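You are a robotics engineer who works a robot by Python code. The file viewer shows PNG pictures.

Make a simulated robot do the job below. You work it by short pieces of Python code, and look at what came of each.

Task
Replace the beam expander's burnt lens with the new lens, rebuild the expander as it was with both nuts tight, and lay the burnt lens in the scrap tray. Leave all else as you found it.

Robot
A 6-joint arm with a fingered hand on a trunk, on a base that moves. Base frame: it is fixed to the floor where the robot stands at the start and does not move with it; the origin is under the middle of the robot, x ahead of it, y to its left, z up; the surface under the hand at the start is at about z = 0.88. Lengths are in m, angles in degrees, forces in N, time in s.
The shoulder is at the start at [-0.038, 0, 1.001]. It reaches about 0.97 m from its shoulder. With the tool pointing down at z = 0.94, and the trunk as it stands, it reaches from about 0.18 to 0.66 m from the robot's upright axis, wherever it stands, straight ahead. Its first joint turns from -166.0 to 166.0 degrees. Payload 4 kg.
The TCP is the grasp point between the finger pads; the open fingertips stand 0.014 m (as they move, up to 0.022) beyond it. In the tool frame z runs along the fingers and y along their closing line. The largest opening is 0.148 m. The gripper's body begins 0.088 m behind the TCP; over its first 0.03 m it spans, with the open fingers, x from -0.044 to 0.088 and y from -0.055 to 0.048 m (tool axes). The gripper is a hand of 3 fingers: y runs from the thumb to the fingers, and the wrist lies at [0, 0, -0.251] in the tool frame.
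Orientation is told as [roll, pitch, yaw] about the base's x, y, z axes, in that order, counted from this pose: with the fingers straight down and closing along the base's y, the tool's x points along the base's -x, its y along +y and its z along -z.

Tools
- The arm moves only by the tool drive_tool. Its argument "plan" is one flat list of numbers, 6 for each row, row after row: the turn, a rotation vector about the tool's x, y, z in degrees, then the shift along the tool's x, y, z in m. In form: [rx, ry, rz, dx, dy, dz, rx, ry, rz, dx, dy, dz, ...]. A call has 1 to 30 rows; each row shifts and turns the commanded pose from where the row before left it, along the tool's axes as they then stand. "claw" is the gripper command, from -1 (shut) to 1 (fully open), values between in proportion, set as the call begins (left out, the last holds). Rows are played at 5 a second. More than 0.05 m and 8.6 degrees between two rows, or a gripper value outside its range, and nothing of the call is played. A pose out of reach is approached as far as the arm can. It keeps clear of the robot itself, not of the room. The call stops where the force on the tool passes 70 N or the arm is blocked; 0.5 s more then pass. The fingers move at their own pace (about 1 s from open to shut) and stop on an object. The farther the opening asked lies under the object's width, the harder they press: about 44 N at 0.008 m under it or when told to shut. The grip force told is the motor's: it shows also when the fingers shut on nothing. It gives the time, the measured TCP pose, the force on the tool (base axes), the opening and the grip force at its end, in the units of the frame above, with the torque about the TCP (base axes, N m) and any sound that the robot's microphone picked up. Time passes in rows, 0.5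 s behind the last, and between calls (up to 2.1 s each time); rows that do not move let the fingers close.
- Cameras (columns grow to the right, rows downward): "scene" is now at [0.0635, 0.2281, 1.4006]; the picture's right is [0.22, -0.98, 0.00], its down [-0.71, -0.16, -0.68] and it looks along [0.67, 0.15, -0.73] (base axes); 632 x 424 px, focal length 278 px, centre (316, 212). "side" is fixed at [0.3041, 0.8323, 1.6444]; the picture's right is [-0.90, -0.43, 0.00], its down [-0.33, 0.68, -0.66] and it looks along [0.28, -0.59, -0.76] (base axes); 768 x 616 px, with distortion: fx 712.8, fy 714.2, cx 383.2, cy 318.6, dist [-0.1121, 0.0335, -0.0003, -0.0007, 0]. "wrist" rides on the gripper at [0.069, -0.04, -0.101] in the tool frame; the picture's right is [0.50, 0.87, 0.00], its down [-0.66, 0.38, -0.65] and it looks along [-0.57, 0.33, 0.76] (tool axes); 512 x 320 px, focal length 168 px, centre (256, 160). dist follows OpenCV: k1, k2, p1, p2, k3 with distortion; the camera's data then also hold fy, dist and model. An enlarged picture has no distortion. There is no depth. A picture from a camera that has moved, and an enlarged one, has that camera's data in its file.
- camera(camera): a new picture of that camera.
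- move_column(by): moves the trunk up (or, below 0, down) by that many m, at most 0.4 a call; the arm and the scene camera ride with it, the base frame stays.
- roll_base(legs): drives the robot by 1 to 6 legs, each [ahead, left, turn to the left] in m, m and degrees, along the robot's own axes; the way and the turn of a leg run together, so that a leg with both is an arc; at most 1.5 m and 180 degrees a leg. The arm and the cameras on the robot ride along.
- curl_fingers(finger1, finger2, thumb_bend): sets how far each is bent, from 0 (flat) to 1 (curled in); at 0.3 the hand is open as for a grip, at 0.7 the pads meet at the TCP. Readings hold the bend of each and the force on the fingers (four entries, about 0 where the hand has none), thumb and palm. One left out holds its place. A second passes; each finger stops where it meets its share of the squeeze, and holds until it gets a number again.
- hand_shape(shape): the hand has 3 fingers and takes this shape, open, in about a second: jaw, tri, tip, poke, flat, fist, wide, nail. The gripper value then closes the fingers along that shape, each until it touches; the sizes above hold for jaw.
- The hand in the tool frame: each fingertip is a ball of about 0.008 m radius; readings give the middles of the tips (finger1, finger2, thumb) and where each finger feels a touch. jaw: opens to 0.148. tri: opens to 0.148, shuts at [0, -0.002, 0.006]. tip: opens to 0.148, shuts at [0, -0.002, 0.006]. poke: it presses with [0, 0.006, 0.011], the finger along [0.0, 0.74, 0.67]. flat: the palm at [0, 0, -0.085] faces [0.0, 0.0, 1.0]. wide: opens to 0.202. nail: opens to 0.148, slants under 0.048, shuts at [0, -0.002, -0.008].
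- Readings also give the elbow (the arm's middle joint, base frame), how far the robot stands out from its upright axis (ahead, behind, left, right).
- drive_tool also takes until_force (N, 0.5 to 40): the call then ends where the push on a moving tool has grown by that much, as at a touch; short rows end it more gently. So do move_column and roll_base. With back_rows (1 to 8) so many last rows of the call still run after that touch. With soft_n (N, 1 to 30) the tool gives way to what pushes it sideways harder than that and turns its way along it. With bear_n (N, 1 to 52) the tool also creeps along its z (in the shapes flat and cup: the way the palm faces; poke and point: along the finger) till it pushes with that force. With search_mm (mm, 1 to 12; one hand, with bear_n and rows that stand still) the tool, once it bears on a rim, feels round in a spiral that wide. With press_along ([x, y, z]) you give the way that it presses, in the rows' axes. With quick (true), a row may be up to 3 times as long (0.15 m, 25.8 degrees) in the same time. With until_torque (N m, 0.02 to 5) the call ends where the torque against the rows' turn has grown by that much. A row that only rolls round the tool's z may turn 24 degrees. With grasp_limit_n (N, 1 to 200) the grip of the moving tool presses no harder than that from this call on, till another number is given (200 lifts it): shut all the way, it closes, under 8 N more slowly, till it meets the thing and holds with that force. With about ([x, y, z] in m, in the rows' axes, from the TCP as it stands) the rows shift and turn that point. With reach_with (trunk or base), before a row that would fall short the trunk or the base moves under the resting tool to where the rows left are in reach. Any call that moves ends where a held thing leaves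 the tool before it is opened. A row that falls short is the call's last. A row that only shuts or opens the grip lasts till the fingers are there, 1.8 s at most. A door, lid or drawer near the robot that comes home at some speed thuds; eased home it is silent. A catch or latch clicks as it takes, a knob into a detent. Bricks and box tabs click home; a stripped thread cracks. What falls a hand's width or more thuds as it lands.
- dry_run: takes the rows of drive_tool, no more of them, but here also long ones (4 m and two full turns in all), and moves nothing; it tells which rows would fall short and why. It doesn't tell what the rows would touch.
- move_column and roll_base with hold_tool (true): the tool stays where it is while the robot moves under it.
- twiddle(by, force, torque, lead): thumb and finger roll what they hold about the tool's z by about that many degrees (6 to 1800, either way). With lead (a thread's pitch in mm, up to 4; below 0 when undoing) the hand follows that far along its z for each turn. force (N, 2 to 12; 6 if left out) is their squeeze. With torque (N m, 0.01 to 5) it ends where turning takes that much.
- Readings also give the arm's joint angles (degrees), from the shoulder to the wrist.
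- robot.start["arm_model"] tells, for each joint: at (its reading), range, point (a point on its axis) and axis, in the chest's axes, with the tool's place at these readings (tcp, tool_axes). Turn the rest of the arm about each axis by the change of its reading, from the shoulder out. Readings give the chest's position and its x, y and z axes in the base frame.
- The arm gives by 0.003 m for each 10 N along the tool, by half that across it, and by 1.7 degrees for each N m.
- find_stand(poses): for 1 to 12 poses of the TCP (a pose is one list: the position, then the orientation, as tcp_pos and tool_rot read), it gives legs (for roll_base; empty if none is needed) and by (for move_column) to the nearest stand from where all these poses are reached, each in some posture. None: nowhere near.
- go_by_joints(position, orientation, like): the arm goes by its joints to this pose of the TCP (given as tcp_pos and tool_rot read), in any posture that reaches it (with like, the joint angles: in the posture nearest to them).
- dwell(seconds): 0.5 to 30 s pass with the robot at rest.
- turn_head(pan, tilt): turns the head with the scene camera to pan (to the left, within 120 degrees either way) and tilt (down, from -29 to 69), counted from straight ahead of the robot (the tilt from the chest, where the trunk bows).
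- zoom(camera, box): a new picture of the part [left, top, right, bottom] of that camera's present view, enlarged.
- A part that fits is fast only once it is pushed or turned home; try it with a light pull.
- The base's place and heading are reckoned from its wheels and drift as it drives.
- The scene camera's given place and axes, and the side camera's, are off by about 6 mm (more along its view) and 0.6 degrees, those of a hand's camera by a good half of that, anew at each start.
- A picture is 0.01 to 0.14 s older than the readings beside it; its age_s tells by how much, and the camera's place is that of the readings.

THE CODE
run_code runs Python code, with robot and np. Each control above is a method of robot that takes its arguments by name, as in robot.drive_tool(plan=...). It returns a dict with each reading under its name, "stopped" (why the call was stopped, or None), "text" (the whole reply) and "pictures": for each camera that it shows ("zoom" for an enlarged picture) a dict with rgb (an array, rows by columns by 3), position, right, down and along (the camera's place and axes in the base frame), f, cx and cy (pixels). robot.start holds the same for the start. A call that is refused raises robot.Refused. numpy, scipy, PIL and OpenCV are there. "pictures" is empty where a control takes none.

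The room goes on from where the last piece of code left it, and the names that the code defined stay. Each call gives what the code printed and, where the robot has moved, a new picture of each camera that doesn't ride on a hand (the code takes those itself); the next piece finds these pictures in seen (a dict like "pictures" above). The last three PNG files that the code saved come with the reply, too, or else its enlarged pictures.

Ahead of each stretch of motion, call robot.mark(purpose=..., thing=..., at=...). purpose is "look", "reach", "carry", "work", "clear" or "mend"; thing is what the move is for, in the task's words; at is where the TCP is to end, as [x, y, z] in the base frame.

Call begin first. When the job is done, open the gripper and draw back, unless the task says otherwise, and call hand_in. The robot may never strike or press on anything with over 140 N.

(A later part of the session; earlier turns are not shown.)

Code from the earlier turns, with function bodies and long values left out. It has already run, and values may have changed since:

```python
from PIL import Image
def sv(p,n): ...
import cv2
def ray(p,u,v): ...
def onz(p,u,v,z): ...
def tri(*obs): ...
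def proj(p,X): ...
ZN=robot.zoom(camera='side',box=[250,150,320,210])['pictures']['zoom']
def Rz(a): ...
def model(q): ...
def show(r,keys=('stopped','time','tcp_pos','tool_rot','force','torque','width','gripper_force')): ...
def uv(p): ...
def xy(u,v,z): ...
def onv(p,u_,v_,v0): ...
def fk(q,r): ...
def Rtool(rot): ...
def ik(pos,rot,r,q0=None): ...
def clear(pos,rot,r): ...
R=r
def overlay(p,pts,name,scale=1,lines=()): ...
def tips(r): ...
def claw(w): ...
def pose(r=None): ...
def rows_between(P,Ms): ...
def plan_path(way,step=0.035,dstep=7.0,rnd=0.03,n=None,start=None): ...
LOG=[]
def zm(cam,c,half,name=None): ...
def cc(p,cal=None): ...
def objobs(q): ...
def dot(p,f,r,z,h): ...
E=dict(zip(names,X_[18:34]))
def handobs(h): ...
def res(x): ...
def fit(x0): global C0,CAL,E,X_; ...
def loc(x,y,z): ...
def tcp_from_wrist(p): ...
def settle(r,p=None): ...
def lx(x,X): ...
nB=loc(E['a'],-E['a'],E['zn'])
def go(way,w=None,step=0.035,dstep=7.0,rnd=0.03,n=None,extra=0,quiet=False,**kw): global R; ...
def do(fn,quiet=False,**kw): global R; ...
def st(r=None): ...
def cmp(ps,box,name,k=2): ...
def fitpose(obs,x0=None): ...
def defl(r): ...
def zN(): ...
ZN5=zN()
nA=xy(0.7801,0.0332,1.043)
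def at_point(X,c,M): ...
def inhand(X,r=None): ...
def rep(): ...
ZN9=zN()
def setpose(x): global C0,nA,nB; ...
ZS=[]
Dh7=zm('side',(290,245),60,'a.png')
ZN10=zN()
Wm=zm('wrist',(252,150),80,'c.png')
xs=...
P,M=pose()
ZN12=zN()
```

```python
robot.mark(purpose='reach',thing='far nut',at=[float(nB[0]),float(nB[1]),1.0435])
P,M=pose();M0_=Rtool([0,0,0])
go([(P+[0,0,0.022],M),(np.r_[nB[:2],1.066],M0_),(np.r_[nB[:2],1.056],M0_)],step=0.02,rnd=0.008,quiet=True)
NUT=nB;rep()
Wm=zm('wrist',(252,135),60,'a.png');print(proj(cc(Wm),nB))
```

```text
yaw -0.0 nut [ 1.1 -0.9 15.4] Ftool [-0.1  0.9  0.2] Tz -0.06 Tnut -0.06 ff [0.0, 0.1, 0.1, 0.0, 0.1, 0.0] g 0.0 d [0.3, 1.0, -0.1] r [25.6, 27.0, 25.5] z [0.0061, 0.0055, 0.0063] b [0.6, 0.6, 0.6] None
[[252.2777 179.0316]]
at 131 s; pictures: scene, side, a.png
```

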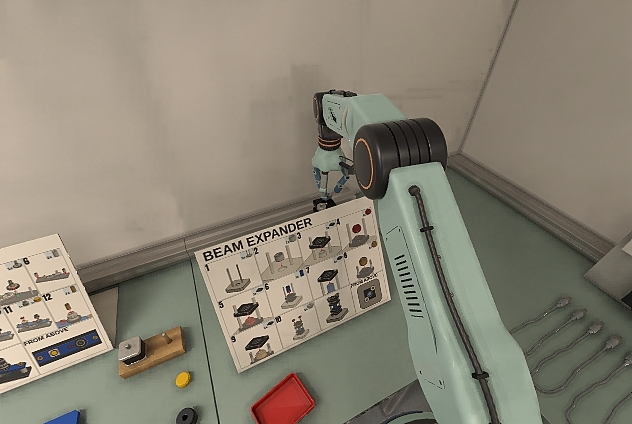

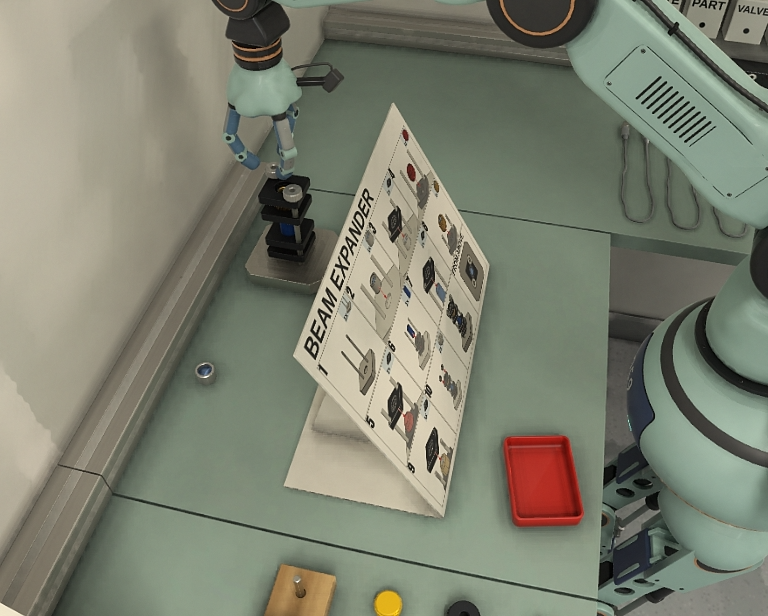

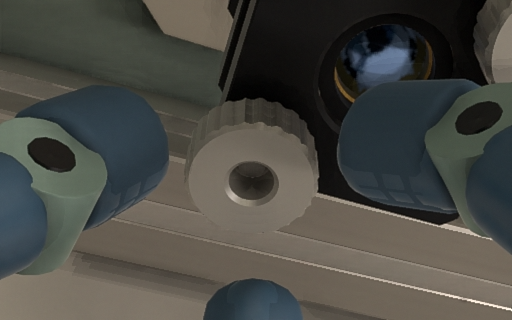

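```python
go([(np.r_[nB[:2],1.0437],M0_)],n=3,quiet=True);rep()
robot.mark(purpose='work',thing='far nut',at=[float(nB[0]),float(nB[1]),1.0437])
do('drive_tool',quiet=True,plan=[0.0]*30,claw=claw(0.012),grasp_limit_n=24);rep()
for i in range(7):
    do('drive_tool',quiet=True,plan=[0,0,-5,0,0,0]);rep()
    d,rr=defl(R)
    if R['torque'][2]<-0.28 or min(d)<-3 or R['stopped']: break
ZN13=zN();sv(ZN13,'a.png');cmp([ZN10,ZN13],(150,90,400,330),'c.png',3)
```

```text
yaw -0.1 nut [-0.  -0.7  1.1] Ftool [ 0.2 -0.5 -0.4] Tz -0.02 Tnut -0.02 ff [0.2, 0.1, 0.1, 0.0, 0.0, 0.0] g 0.1 d [0.3, 1.0, -0.1] r [25.6, 27.0, 25.5] z [0.0061, 0.0055, 0.0063] b [0.6, 0.6, 0.6] None
yaw -0.1 nut [ 1.2 -1.2 -0.2] Ftool [-0.7 -0.3 -0.3] Tz -0.02 Tnut -0.02 ff [12.9, 15.3, 0.0, 0.0, 13.8, 0.1] g 17.3 d [-0.2, -0.3, 0.1] r [17.0, 19.5, 18.2] z [0.0048, 0.0045, 0.0053] b [0.66, 0.64, 0.64] None
yaw 4.7 nut [-0.9 -2.3 -1.5] Ftool [-0.  -0.9 -0.6] Tz -0.07 Tnut -0.07 ff [14.8, 18.2, 0.0, 0.0, 16.8, 0.0] g 23.9 d [0.7, 2.7, 0.1] r [16.2, 19.6, 17.0] z [0.0057, 0.0053, 0.0055] b [0.66, 0.64, 0.64] None
yaw 9.9 nut [-0.9 -1.2 -1.2] Ftool [ 2.3  0.3 -0.9] Tz -0.18 Tnut -0.18 ff [17.5, 23.3, 0.0, 0.0, 21.0, 0.0] g 23.9 d [2.1, 2.7, 0.1] r [16.1, 19.6, 17.6] z [0.0052, 0.0053, 0.0042] b [0.66, 0.64, 0.64] None
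yaw 14.7 nut [-0.5 -0.2 -1.5] Ftool [2.4 0.  0. ] Tz -0.18 Tnut -0.18 ff [18.0, 23.4, 0.1, 0.1, 22.6, 0.1] g 23.5 d [2.5, 2.7, 0.1] r [15.9, 19.6, 17.6] z [0.0052, 0.0053, 0.0042] b [0.66, 0.64, 0.64] None
yaw 19.8 nut [-0.2  0.   0.4] Ftool [-1.6 -0.6 -1.2] Tz -0.16 Tnut -0.16 ff [21.4, 20.4, 0.0, 0.0, 20.5, 0.1] g 24.1 d [3.7, 2.9, 0.1] r [17.1, 18.4, 17.6] z [0.0047, 0.0051, 0.0042] b [0.66, 0.65, 0.64] None
yaw 24.6 nut [-0.4 -1.3 -1.7] Ftool [-2.9 -1.1 -0. ] Tz -0.31 Tnut -0.31 ff [22.1, 20.2, 0.0, 0.1, 22.6, 0.0] g 23.7 d [3.7, 2.9, -0.1] r [17.1, 18.4, 17.4] z [0.0047, 0.0051, 0.005] b [0.66, 0.65, 0.64] None
at 138 s; pictures: scene, side, a.png, c.png
```

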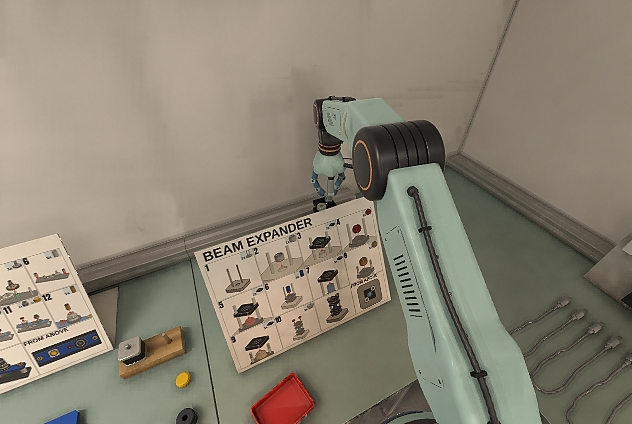

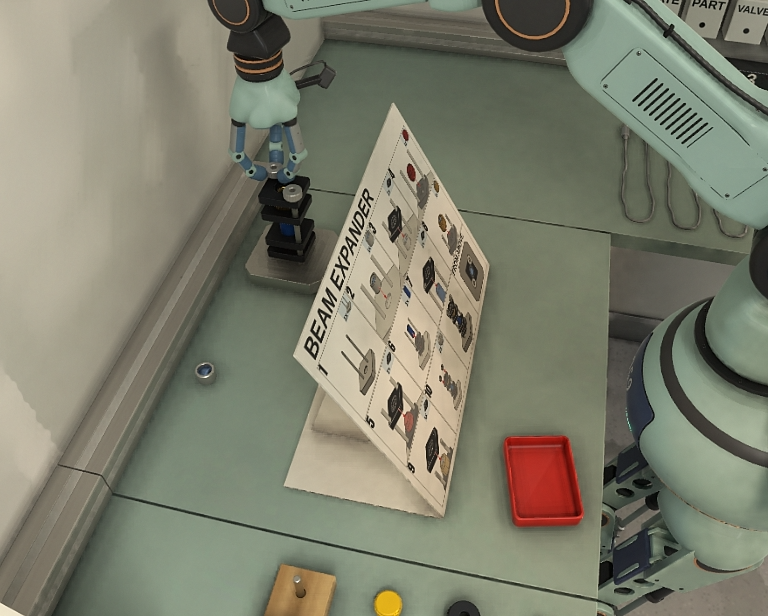

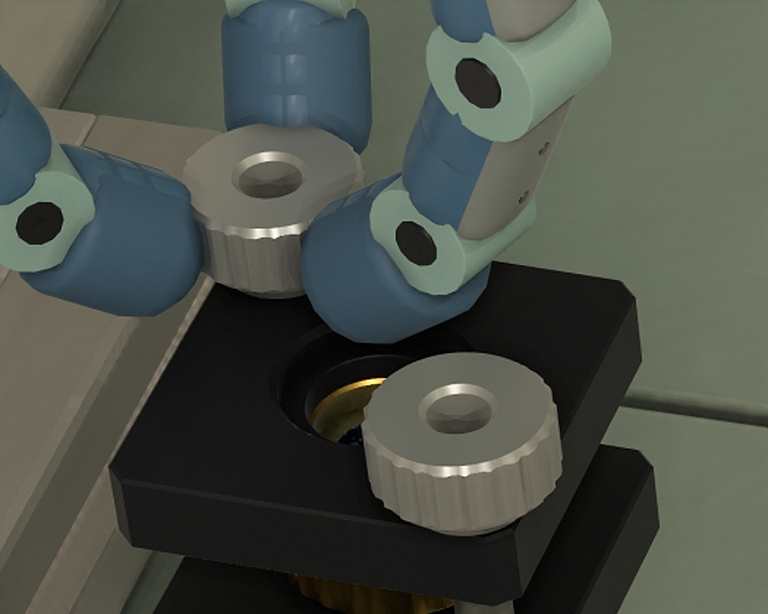

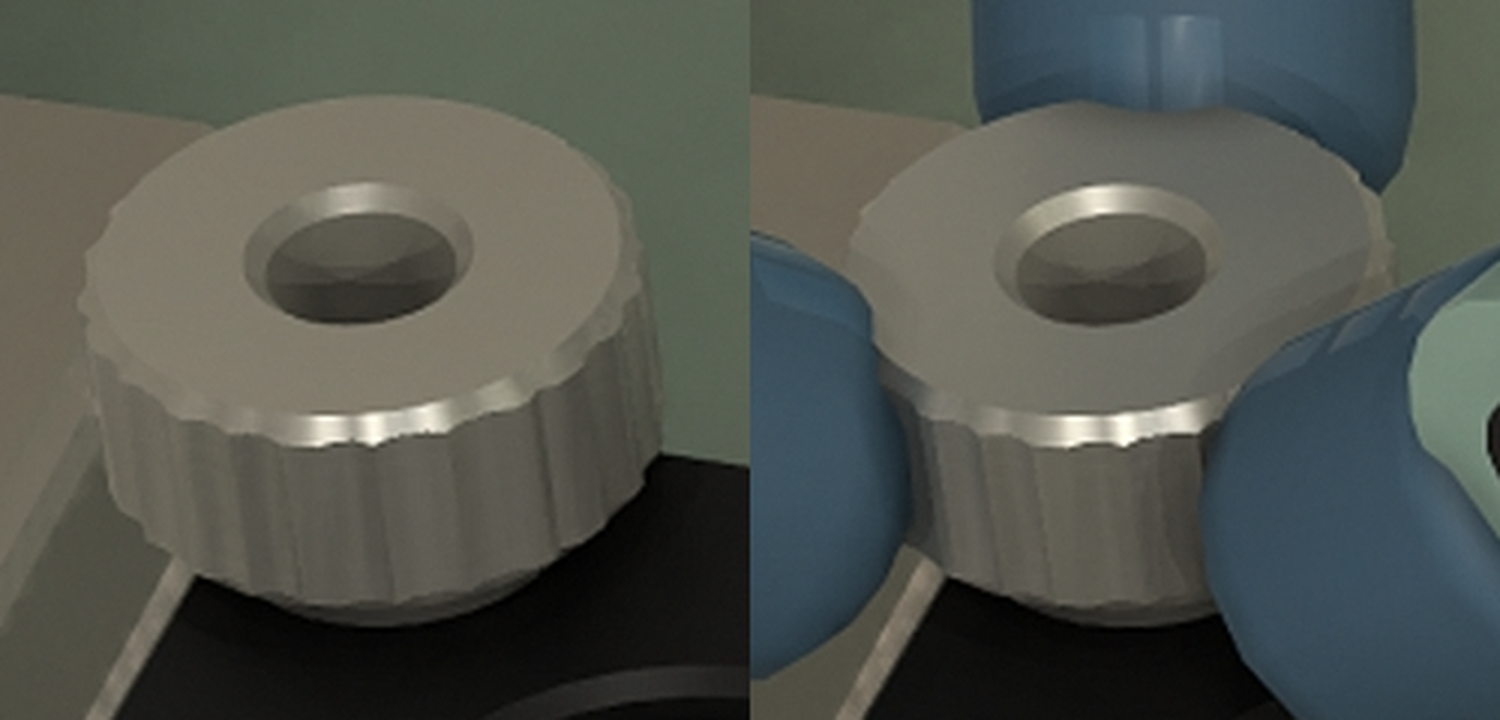

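```python
def unwrap(p,c,z0=-0.011,z1=0.0005,r=0.0127,a0=50,a1=200):
    a=np.radians(np.arange(a0,a1,0.2));z=np.arange(z1,z0,-0.00005)
    X=np.stack([c[0]+r*np.cos(a)[None,:]+0*z[:,None],c[1]+r*np.sin(a)[None,:]+0*z[:,None],c[2]+z[:,None]+0*a[None,:]],-1)
    q=proj(cc(p),X.reshape(-1,3)).reshape(len(z),len(a),2).astype(np.float32)
    im=cv2.remap(p['rgb'],q[...,0],q[...,1],cv2.INTER_CUBIC).astype(float).mean(2)
    hp=im-cv2.GaussianBlur(im,(0,0),15);return np.clip(128+8*hp,0,255).astype(np.uint8)
cB=onz(cc(ZN10),270,174,1.043)
Image.fromarray(np.vstack([unwrap(p,cB) for p in (ZN10,ZN12,ZN13)])).resize((1125,1035)).save('a.png')
Image.fromarray(np.vstack([unwrap(p,onz(cc(p),*c,1.043)) for p,c in ((ZN,(450,377)),(ZN5,(461,384)),(ZN9,(461,399)),(ZN10,(456,408)))])).save('b.png')
```

```text
at 138 s; pictures: a.png, b.png
```

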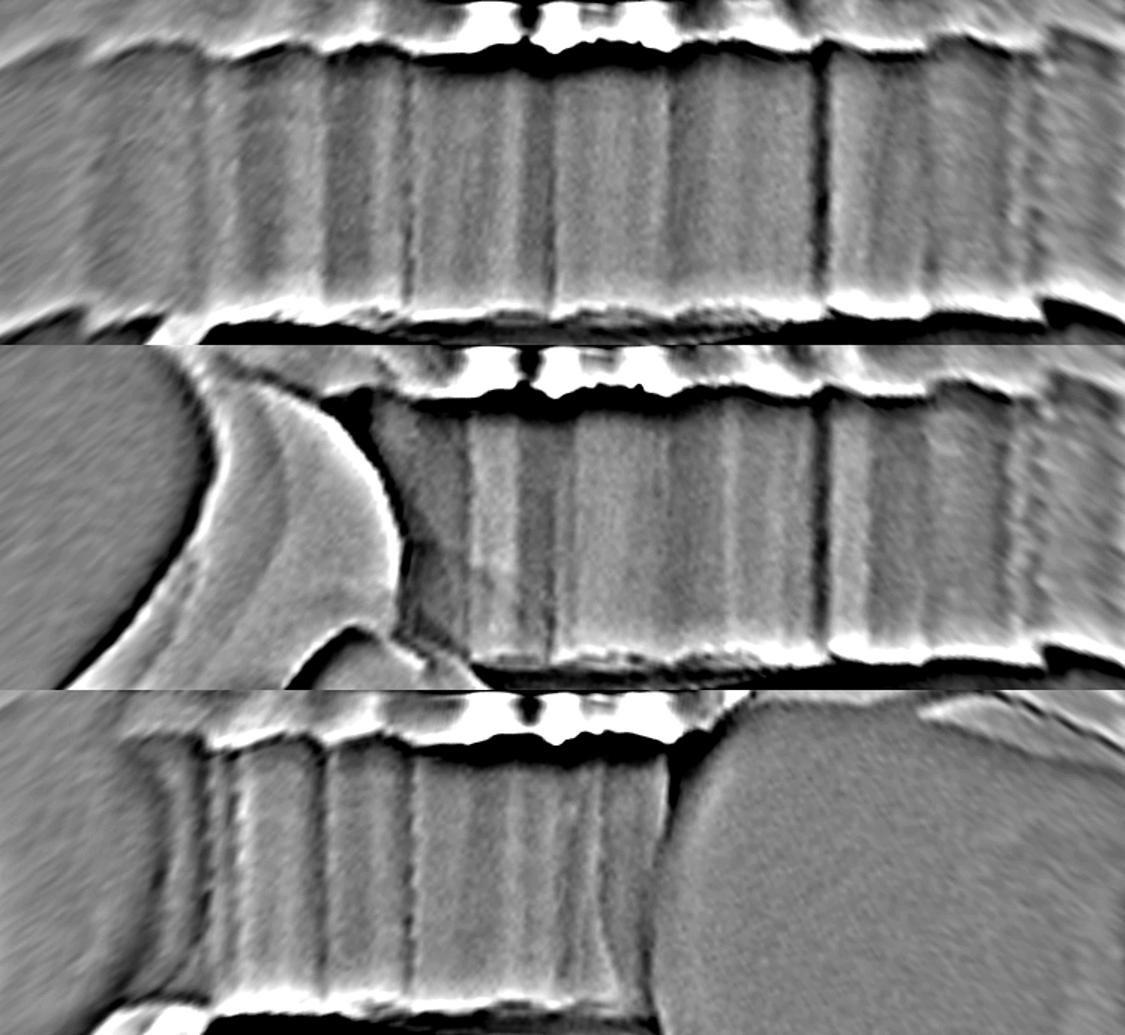

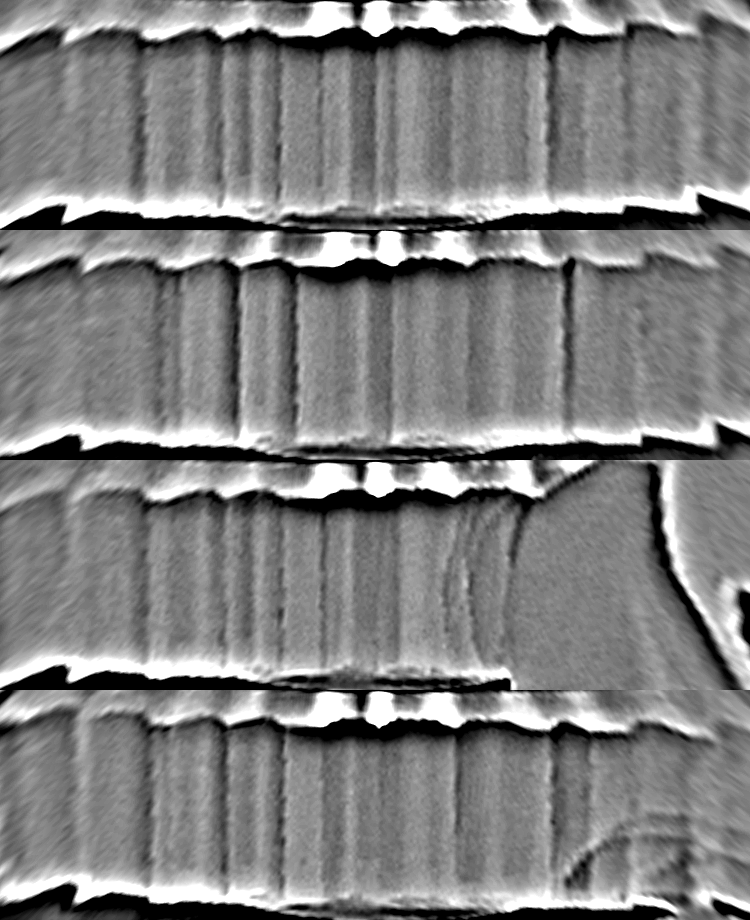

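```python
rowsA=[unwrap(p,onz(cc(p),*c,1.043)) for p,c in ((ZN,(450,377)),(ZN9,(461,399)),(ZN10,(456,408)),(ZN13,(456,408)))]
rowsB=[unwrap(p,onz(cc(p),*c,1.043)) for p,c in ((ZN,(253,148)),(ZN9,(263,169)),(ZN10,(270,174)),(ZN13,(270,174)))]
Image.fromarray(np.hstack([np.vstack(rowsA),np.vstack(rowsB)])).save('a.png')
```

```text
at 138 s; pictures: a.png
```

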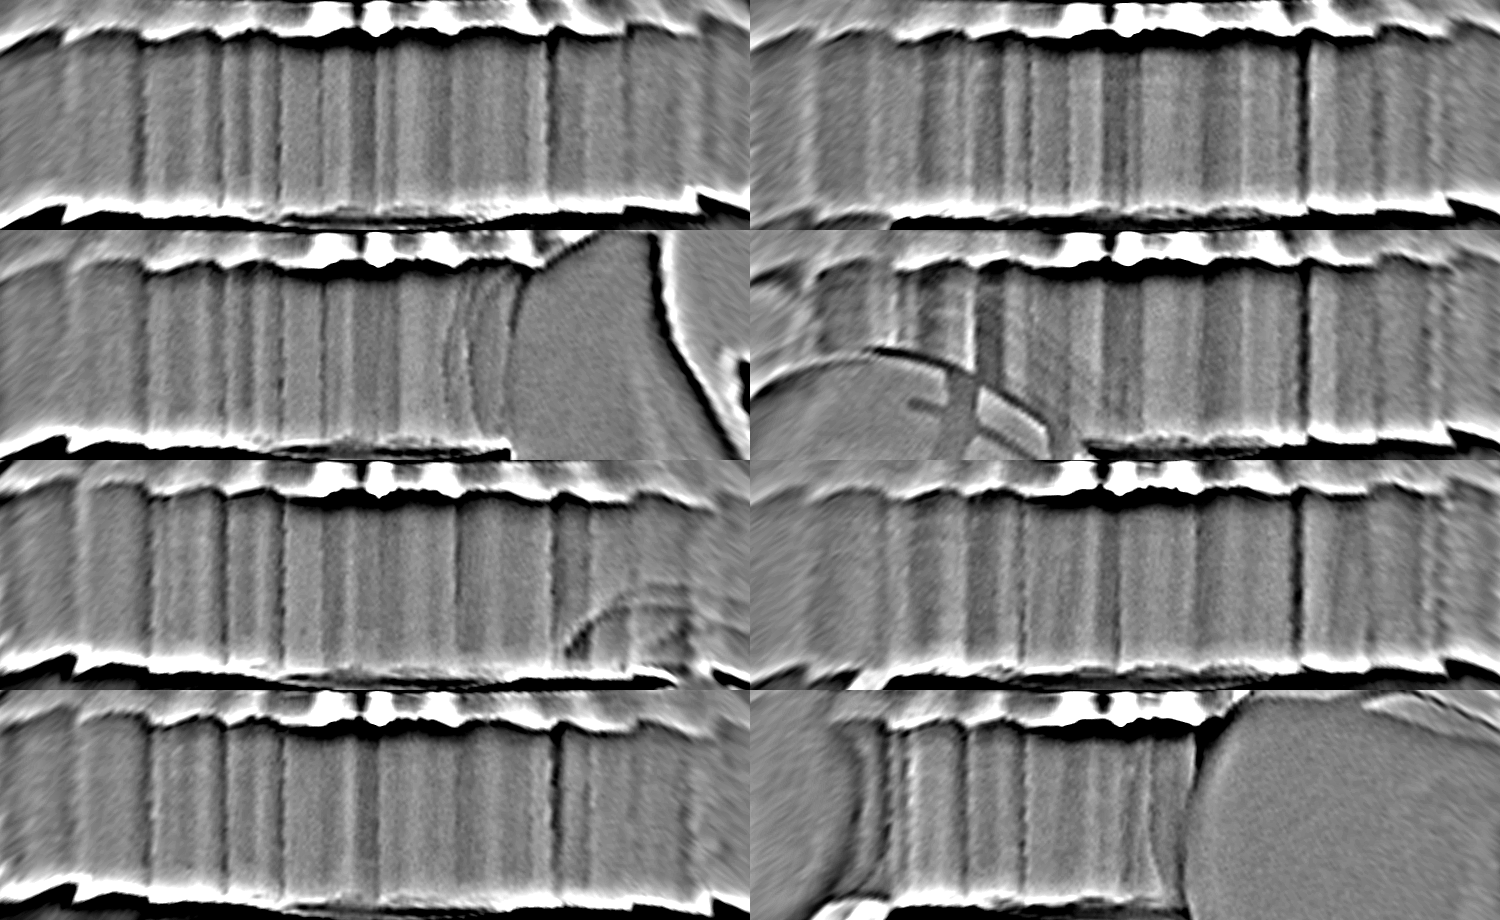

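```python
Image.fromarray(np.hstack([ZS[0]['rgb'],ZS[1]['rgb']])).save('a.png')
L4=[r for r in LOG if 113<r['time']<119.5]
for r in L4: print(r['time'],r['force'],r.get('mean force'),r['torque'],r['finger forces'],r['fingertips'],r.get('touch'),r['width'])
Image.fromarray(np.vstack([np.hstack([r['W']['rgb'][80:200,170:340] for r in L4[k:k+4]]+[np.zeros((120,170*(4-len(L4[k:k+4])),3),np.uint8)]) for k in (0,4)])).resize((1360,480),Image.LANCZOS).save('b.png')
Image.fromarray(np.vstack([unwrap(p,onz(cc(p),*c,1.043)) for p,c in ((ZN9,(461,399)),(ZS[0],(461,399)),(ZN10,(456,408)))])).save('c.png')
```

```text
114.2 [-0.2, -1.5, -0.3] [0.47, -0.67, -0.01] [0.03, -0.03, 0.02] [27.0, 28.6, 0.0, 0.0, 28.5, 0.0] [[0.015, 0.0078, 0.005], [-0.0157, 0.0092, 0.0058], [0.0002, -0.0159, 0.0056]] [[0.0094, 0.0057, 0.0047], [-0.0122, 0.0083, 0.0063], [0.0008, -0.0122, 0.005]] 0.0212
115.2 [-2.4, -3.3, 0.0] None [0.02, -0.03, -0.1] [35.9, 44.0, 0.1, 0.1, 42.6, 0.1] [[0.0117, 0.011, 0.0043], [-0.0192, 0.0057, 0.0061], [-0.0004, -0.016, 0.0034]] [[0.0076, 0.0081, 0.0042], [-0.0154, 0.0049, 0.0063], [-0.0016, -0.0118, 0.0039]] 0.0215
115.9 [-1.8, -3.5, -0.7] [-3.03, -3.32, -0.17] [0.01, -0.04, -0.2] [36.8, 44.3, 0.0, 0.0, 42.6, 0.0] [[0.0124, 0.0102, 0.0059], [-0.0192, 0.0057, 0.0061], [-0.0004, -0.016, 0.0034]] [[0.0079, 0.0077, 0.0034], [-0.0148, 0.0053, 0.0056], [-0.0014, -0.0115, 0.0042]] 0.0215
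116.6 [-2.6, -3.9, 0.1] [-2.62, -3.32, -0.15] [0.01, -0.05, -0.31] [37.7, 44.8, 0.0, 0.0, 42.8, 0.0] [[0.0124, 0.0102, 0.0059], [-0.0182, 0.0064, 0.0054], [-0.0004, -0.016, 0.0034]] [[0.0087, 0.0068, 0.0052], [-0.0141, 0.0059, 0.0062], [-0.0009, -0.0114, 0.0037]] 0.0215
117.3 [-1.5, -2.5, -0.6] [-1.9, -3.24, -0.04] [0.03, -0.08, -0.38] [39.1, 45.4, 0.0, 0.0, 43.1, 0.1] [[0.0124, 0.0084, 0.0055], [-0.0182, 0.0064, 0.0054], [-0.0004, -0.016, 0.0034]] [[0.0087, 0.0069, 0.0048], [-0.0142, 0.0057, 0.0054], [-0.0006, -0.0116, 0.0039]] 0.0215
117.8 [-1.1, -2.2, -0.5] [-1.2, -3.02, 0.0] [0.04, -0.07, -0.45] [40.4, 47.1, 0.1, 0.0, 42.8, 0.0] [[0.0124, 0.0084, 0.0055], [-0.0186, 0.0082, 0.0065], [-0.0004, -0.016, 0.0034]] [[0.0091, 0.0065, 0.0048], [-0.0143, 0.0071, 0.0058], [-0.0014, -0.0121, 0.0042]] 0.0216
118.3 [0.4, 0.3, -0.2] [-2.05, -1.72, 0.56] [0.02, -0.01, -0.02] [0.0, 0.0, 0.1, 0.0, 0.1, 0.1] [[-0.0029, -0.0198, -0.0099], [0.0232, 0.0058, -0.0177], [-0.0001, 0.0129, -0.0112]] None 0.0
at 138 s; pictures: a.png, b.png, c.png
```

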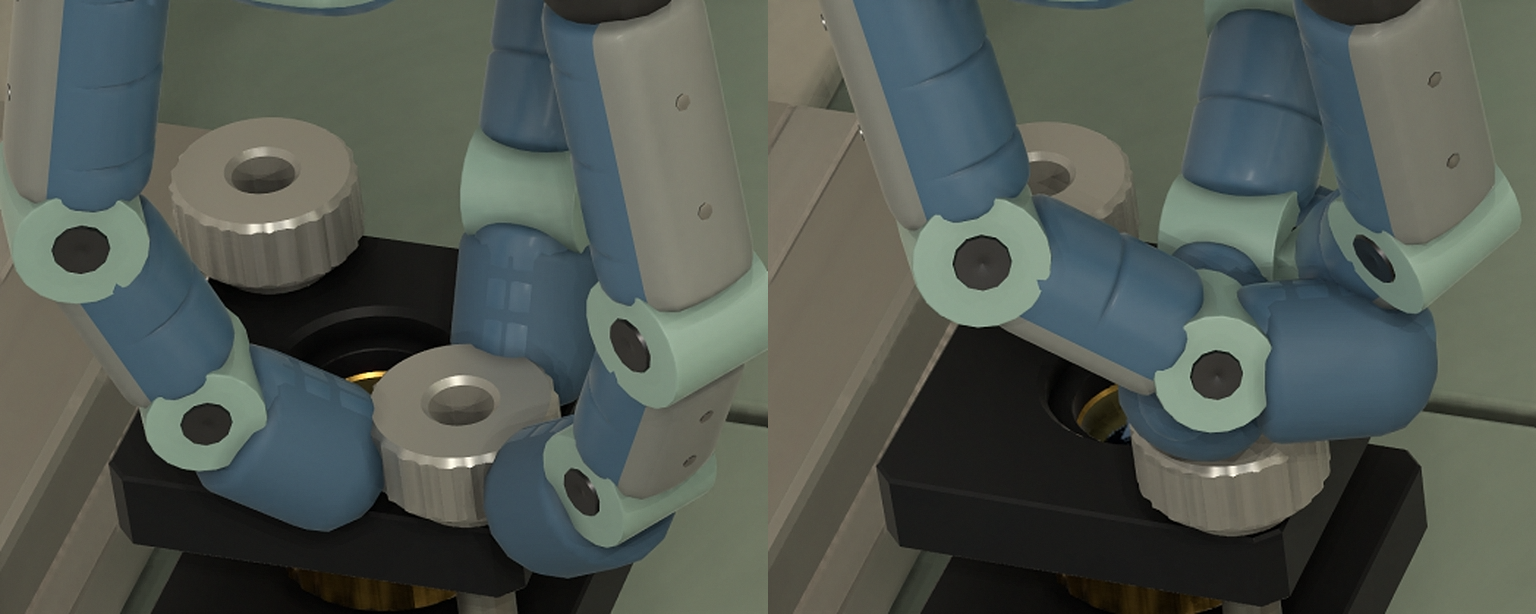

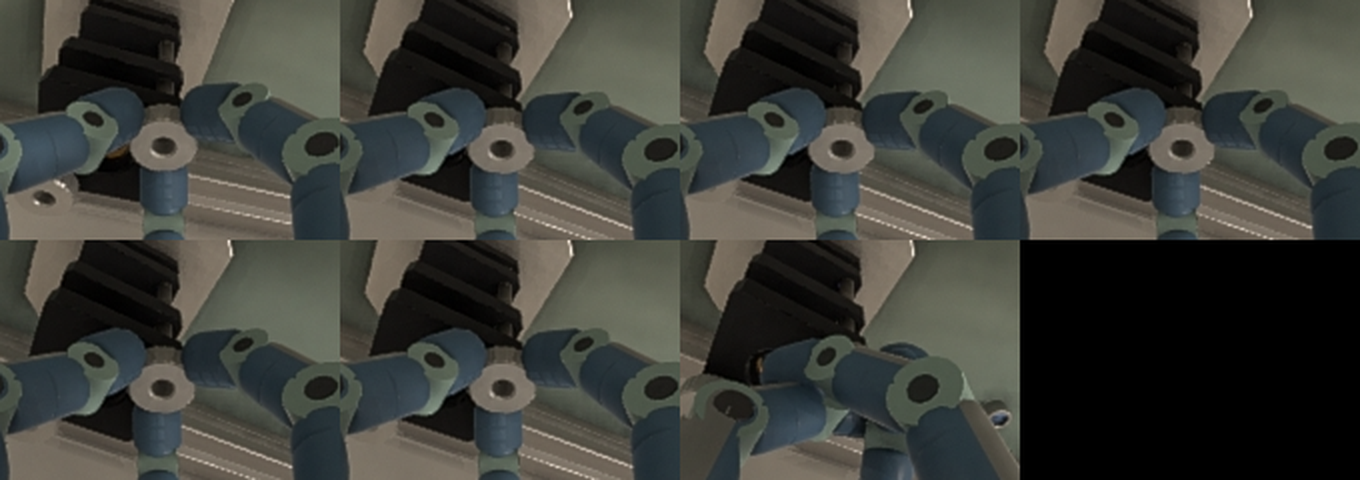

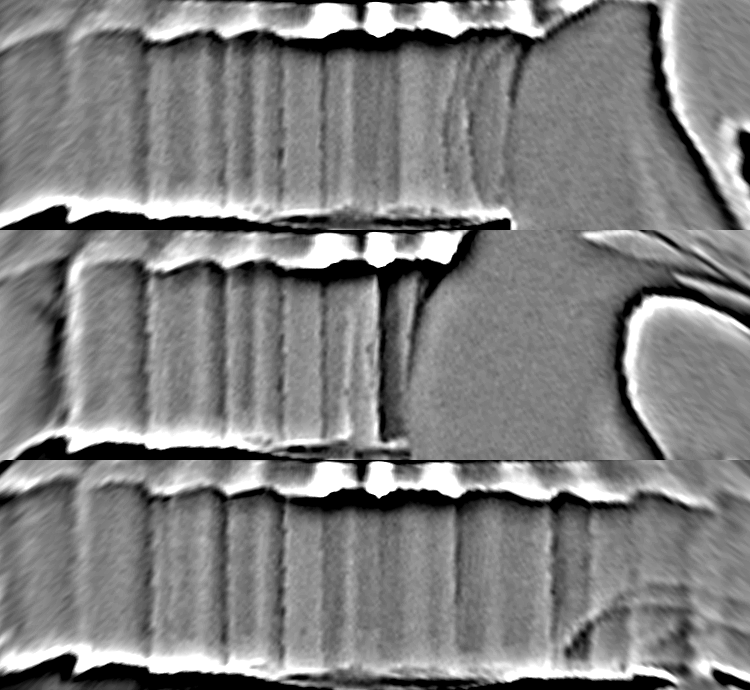

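```python
HB=[]
do('drive_tool',quiet=True,plan=[0,0,-1,-0.0007,0,0]*2,grasp_limit_n=200);rep();HB.append(zN())
do('drive_tool',quiet=True,plan=[0,0,-3,0,0,0]);rep();HB.append(zN())
Image.fromarray(np.vstack([unwrap(p,cB) for p in [ZN13]+HB])).save('a.png')
```

```text
yaw 26.1 nut [ 0.3  0.3 -1.3] Ftool [-0.4 -2.3  2.5] Tz -0.5 Tnut -0.5 ff [41.8, 37.7, 0.0, 0.0, 44.2, 0.1] g 44.0 d [3.7, 1.1, 0.4] r [17.1, 17.8, 17.2] z [0.0047, 0.0038, 0.0042] b [0.66, 0.66, 0.63] None
yaw 29.2 nut [ 2.5 -0.3 -0.7] Ftool [-2.1 -1.2  0.6] Tz -0.44 Tnut -0.44 ff [45.1, 36.1, 0.0, 0.0, 43.7, 0.1] g 44.4 d [1.4, 0.4, 0.4] r [17.8, 16.6, 17.2] z [0.0051, 0.004, 0.0042] b [0.66, 0.66, 0.63] None
at 140 s; pictures: scene, side, a.png
```

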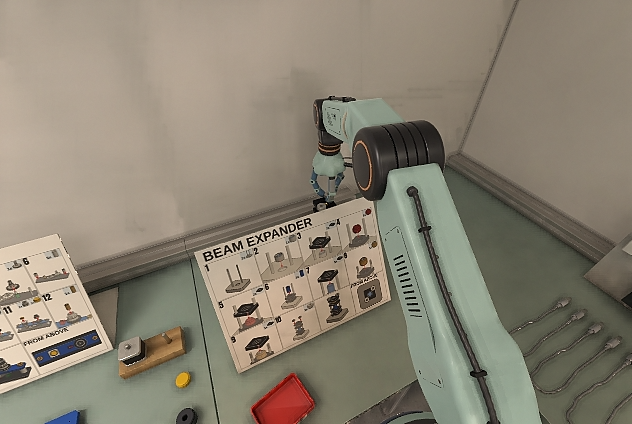

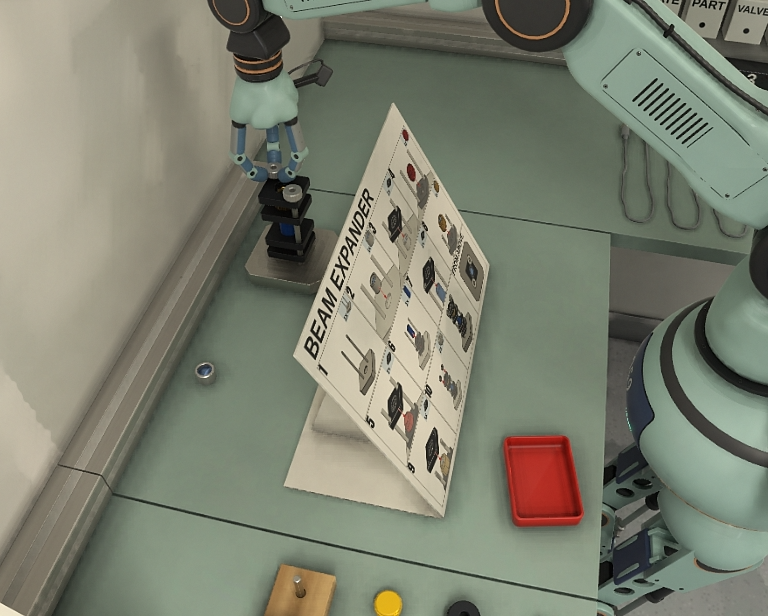

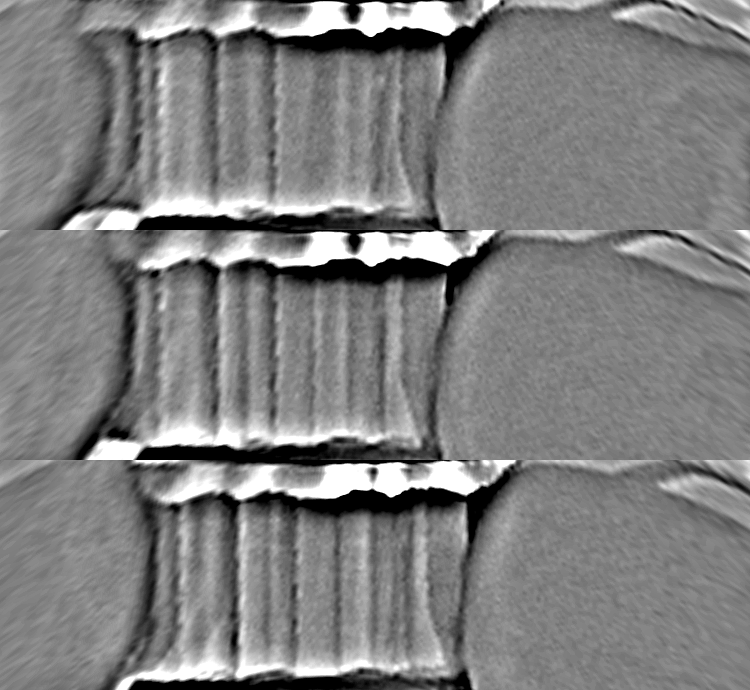

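```python
for i in range(4):
    do('drive_tool',quiet=True,plan=[0,0,-7,0,0,0]);rep();HB.append(zN())
    d,rr=defl(R)
    if R['torque'][2]>-0.3 or min(d[:2])<-1.5 or R['stopped'] or np.hypot(*R['force'][:2])>7: break
do('drive_tool',quiet=True,plan=[0.0]*6,claw=claw(0.036));rep();HB.append(zN())
Image.fromarray(np.vstack([unwrap(p,cB) for p in [ZN10]+HB[1:]])).save('a.png');sv(HB[-1],'b.png')
```

```text
yaw 36.4 nut [ 1.4 -2.4  0.9] Ftool [-1.  -0.1  0.6] Tz 0.01 Tnut 0.01 ff [0.0, 0.0, 0.1, 0.1, 0.1, 0.1] g 34.4 d [-18.9, -14.4, 0.6] r [21.6, 23.0, 12.5] z [-0.0077, -0.0133, -0.0069] b [0.79, 0.84, 0.89] stopped in row 1: the held thing left the tool; the commanded pose is now the measured one
yaw 36.4 nut [ 2.1 -1.   4.3] Ftool [ 1.1  0.4 -2.4] Tz 0.01 Tnut 0.01 ff [0.0, 0.1, 0.0, 0.1, 0.0, 0.0] g 0.0 d [0.3, -0.5, -0.2] r [25.8, 27.0, 26.1] z [0.0064, 0.0058, 0.006] b [0.6, 0.6, 0.6] None
at 144 s; pictures: scene, side, a.png, b.png
```

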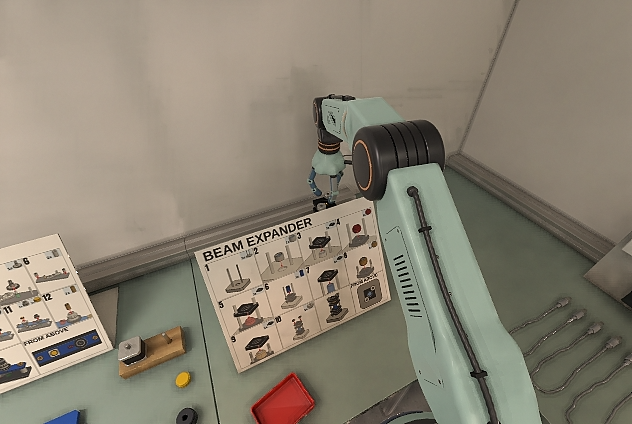

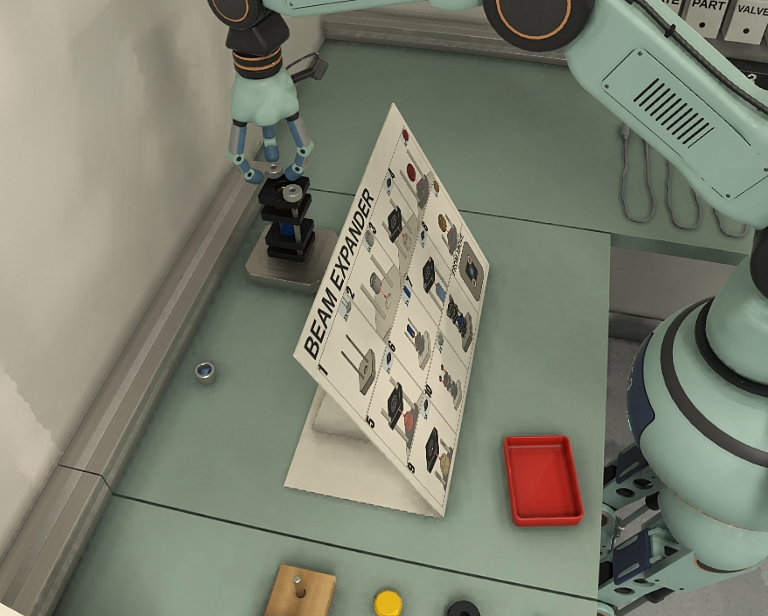

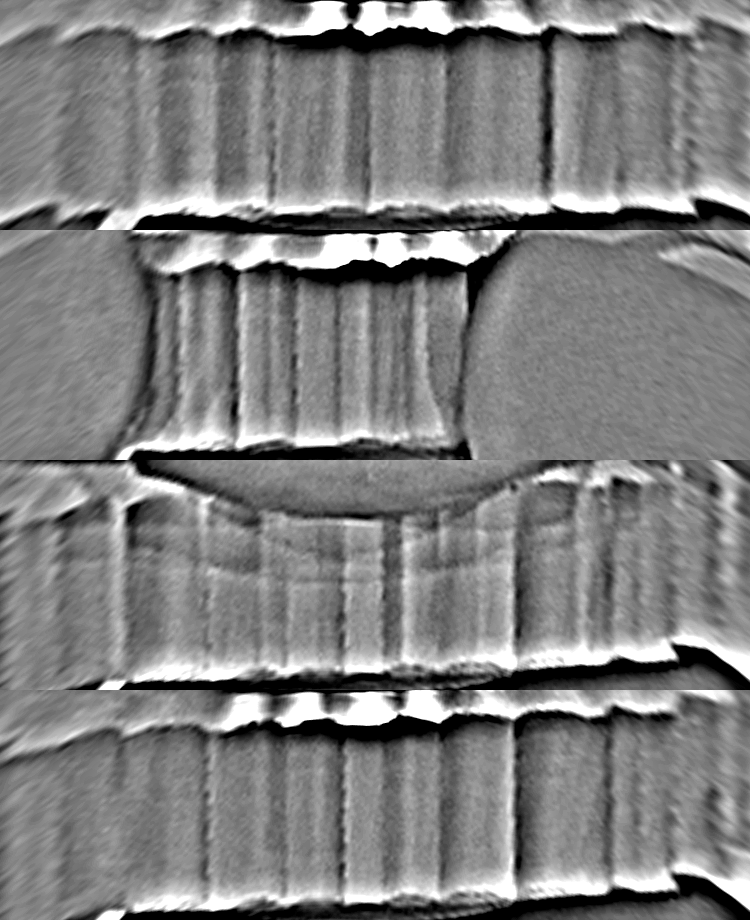

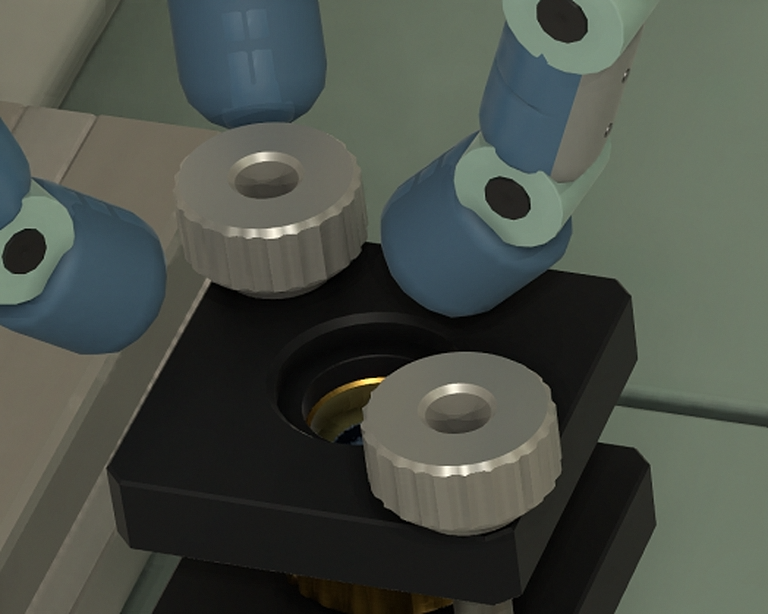

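```python
nB=onz(cc(HB[-1]),266,174,1.043);nB=nB+ (loc(E['a'],-E['a'],E['zn'])-cB);print(uv(nB));NUT=nB
go([(np.r_[nB[:2],1.0437],Rtool([0,0,5]))],n=4,dstep=8,quiet=True);rep()
do('drive_tool',quiet=True,plan=[0.0]*24,claw=claw(0.012),grasp_limit_n=22);rep()
HB=[]
for i in range(8):
    do('drive_tool',quiet=True,plan=[0,0,-6,0,0,0]);rep();HB.append(zN())
    d,rr=defl(R)
    if R['torque'][2]<-0.3 or min(d[:2])<-1.5 or R['stopped'] or np.hypot(*R['force'][:2])>7: break
cB=onz(cc(HB[-1]),266,174,1.043)
Image.fromarray(np.vstack([unwrap(p,cB)[20:150] for p in HB])).save('a.png')
```

```text
[ 0.8208 -0.005   1.043 ]
yaw 5.1 nut [-0.2  1.7 -2.1] Ftool [ 0.7 -0.9 -3.8] Tz 0.01 Tnut 0.01 ff [4.0, 0.0, 0.0, 0.1, 0.0, 0.0] g 0.1 d [-1.4, -0.5, -0.2] r [25.0, 27.0, 26.1] z [0.005, 0.0058, 0.006] b [0.61, 0.6, 0.6] None
yaw 5.0 nut [ 0.6 -0.  -4.6] Ftool [-0.3  1.7 -0.5] Tz -0.09 Tnut -0.09 ff [19.5, 17.9, 0.0, 0.1, 17.3, 0.0] g 21.8 d [2.7, 0.5, -0.1] r [17.9, 19.6, 16.7] z [0.0055, 0.0052, 0.0039] b [0.65, 0.65, 0.64] None
yaw 10.8 nut [ 0.9  0.  -4.8] Ftool [-1.1  4.4  0.6] Tz -0.14 Tnut -0.14 ff [22.2, 17.6, 0.0, 0.0, 17.5, 0.1] g 22.2 d [2.7, 1.4, -0.1] r [17.6, 19.5, 16.7] z [0.005, 0.0039, 0.0039] b [0.65, 0.65, 0.64] None
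yaw 16.7 nut [ 0.6 -0.7 -4. ] Ftool [-1.1  3.6 -0.7] Tz -0.25 Tnut -0.25 ff [24.1, 16.9, 0.1, 0.0, 18.4, 0.0] g 21.7 d [4.8, 2.3, -0.1] r [19.0, 18.8, 16.7] z [0.0048, 0.005, 0.0039] b [0.65, 0.65, 0.64] None
yaw 22.7 nut [ 1.3 -0.  -5.7] Ftool [-3.8  4.1 -0.1] Tz -0.41 Tnut -0.41 ff [28.4, 17.9, 0.0, 0.0, 19.6, 0.1] g 21.6 d [6.1, 3.5, -0.1] r [18.5, 18.1, 16.7] z [0.0047, 0.0056, 0.0039] b [0.65, 0.65, 0.63] None
at 148 s; pictures: scene, side, a.png
```

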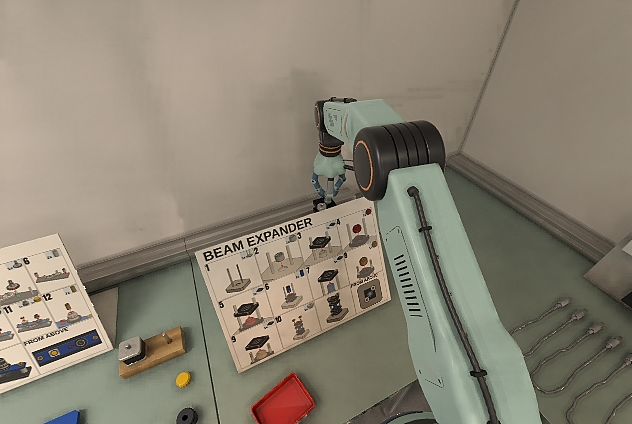

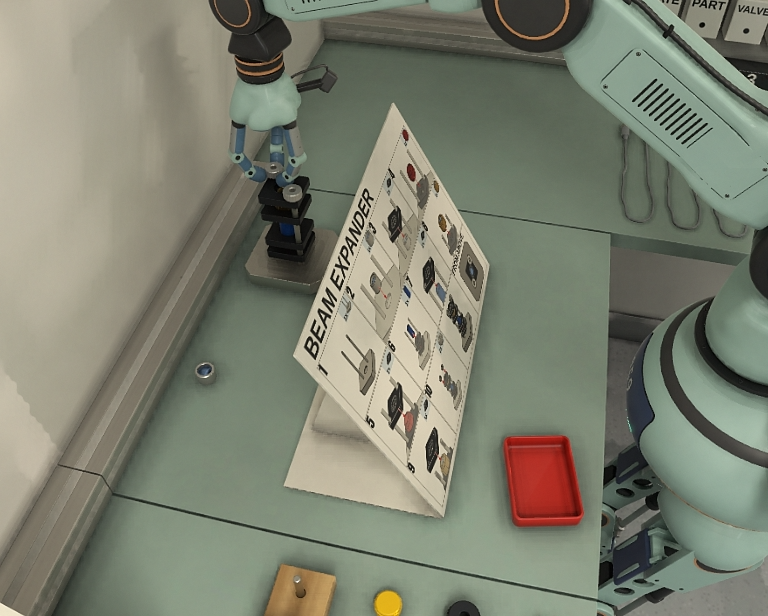

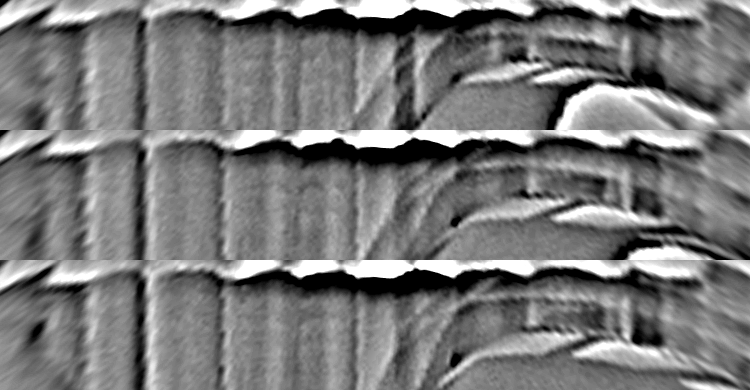

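```python
do('drive_tool',quiet=True,plan=[0,0,0,0,0,-0.002,0,0,0,0,0,-0.002],claw=claw(0.036));rep()
go([(np.r_[nB[:2],1.0437],Rtool([0,0,10]))],n=3,dstep=8,quiet=True);rep()
Wm=zm('wrist',(252,150),64,'b.png');print(proj(cc(Wm),nB))
```

```text
yaw 23.1 nut [-1.  -0.3  0.6] Ftool [-0.5 -1.2 -0.1] Tz 0.01 Tnut 0.01 ff [0.0, 0.0, 0.1, 0.1, 0.0, 0.0] g 0.0 d [6.0, 4.0, -0.1] r [23.8, 23.3, 21.6] z [0.0051, 0.0048, 0.0044] b [0.62, 0.62, 0.61] None
yaw 9.9 nut [ 0.2 -0.6  1.1] Ftool [-1.1 -0.8  0.6] Tz 0.02 Tnut 0.02 ff [0.1, 0.0, 0.0, 0.1, 0.0, 0.0] g 0.0 d [0.6, -0.8, 0.5] r [25.6, 25.1, 26.6] z [0.0056, 0.0059, 0.0056] b [0.6, 0.61, 0.6] None
[[249.73   165.5031]]
at 150 s; pictures: scene, side, b.png
```

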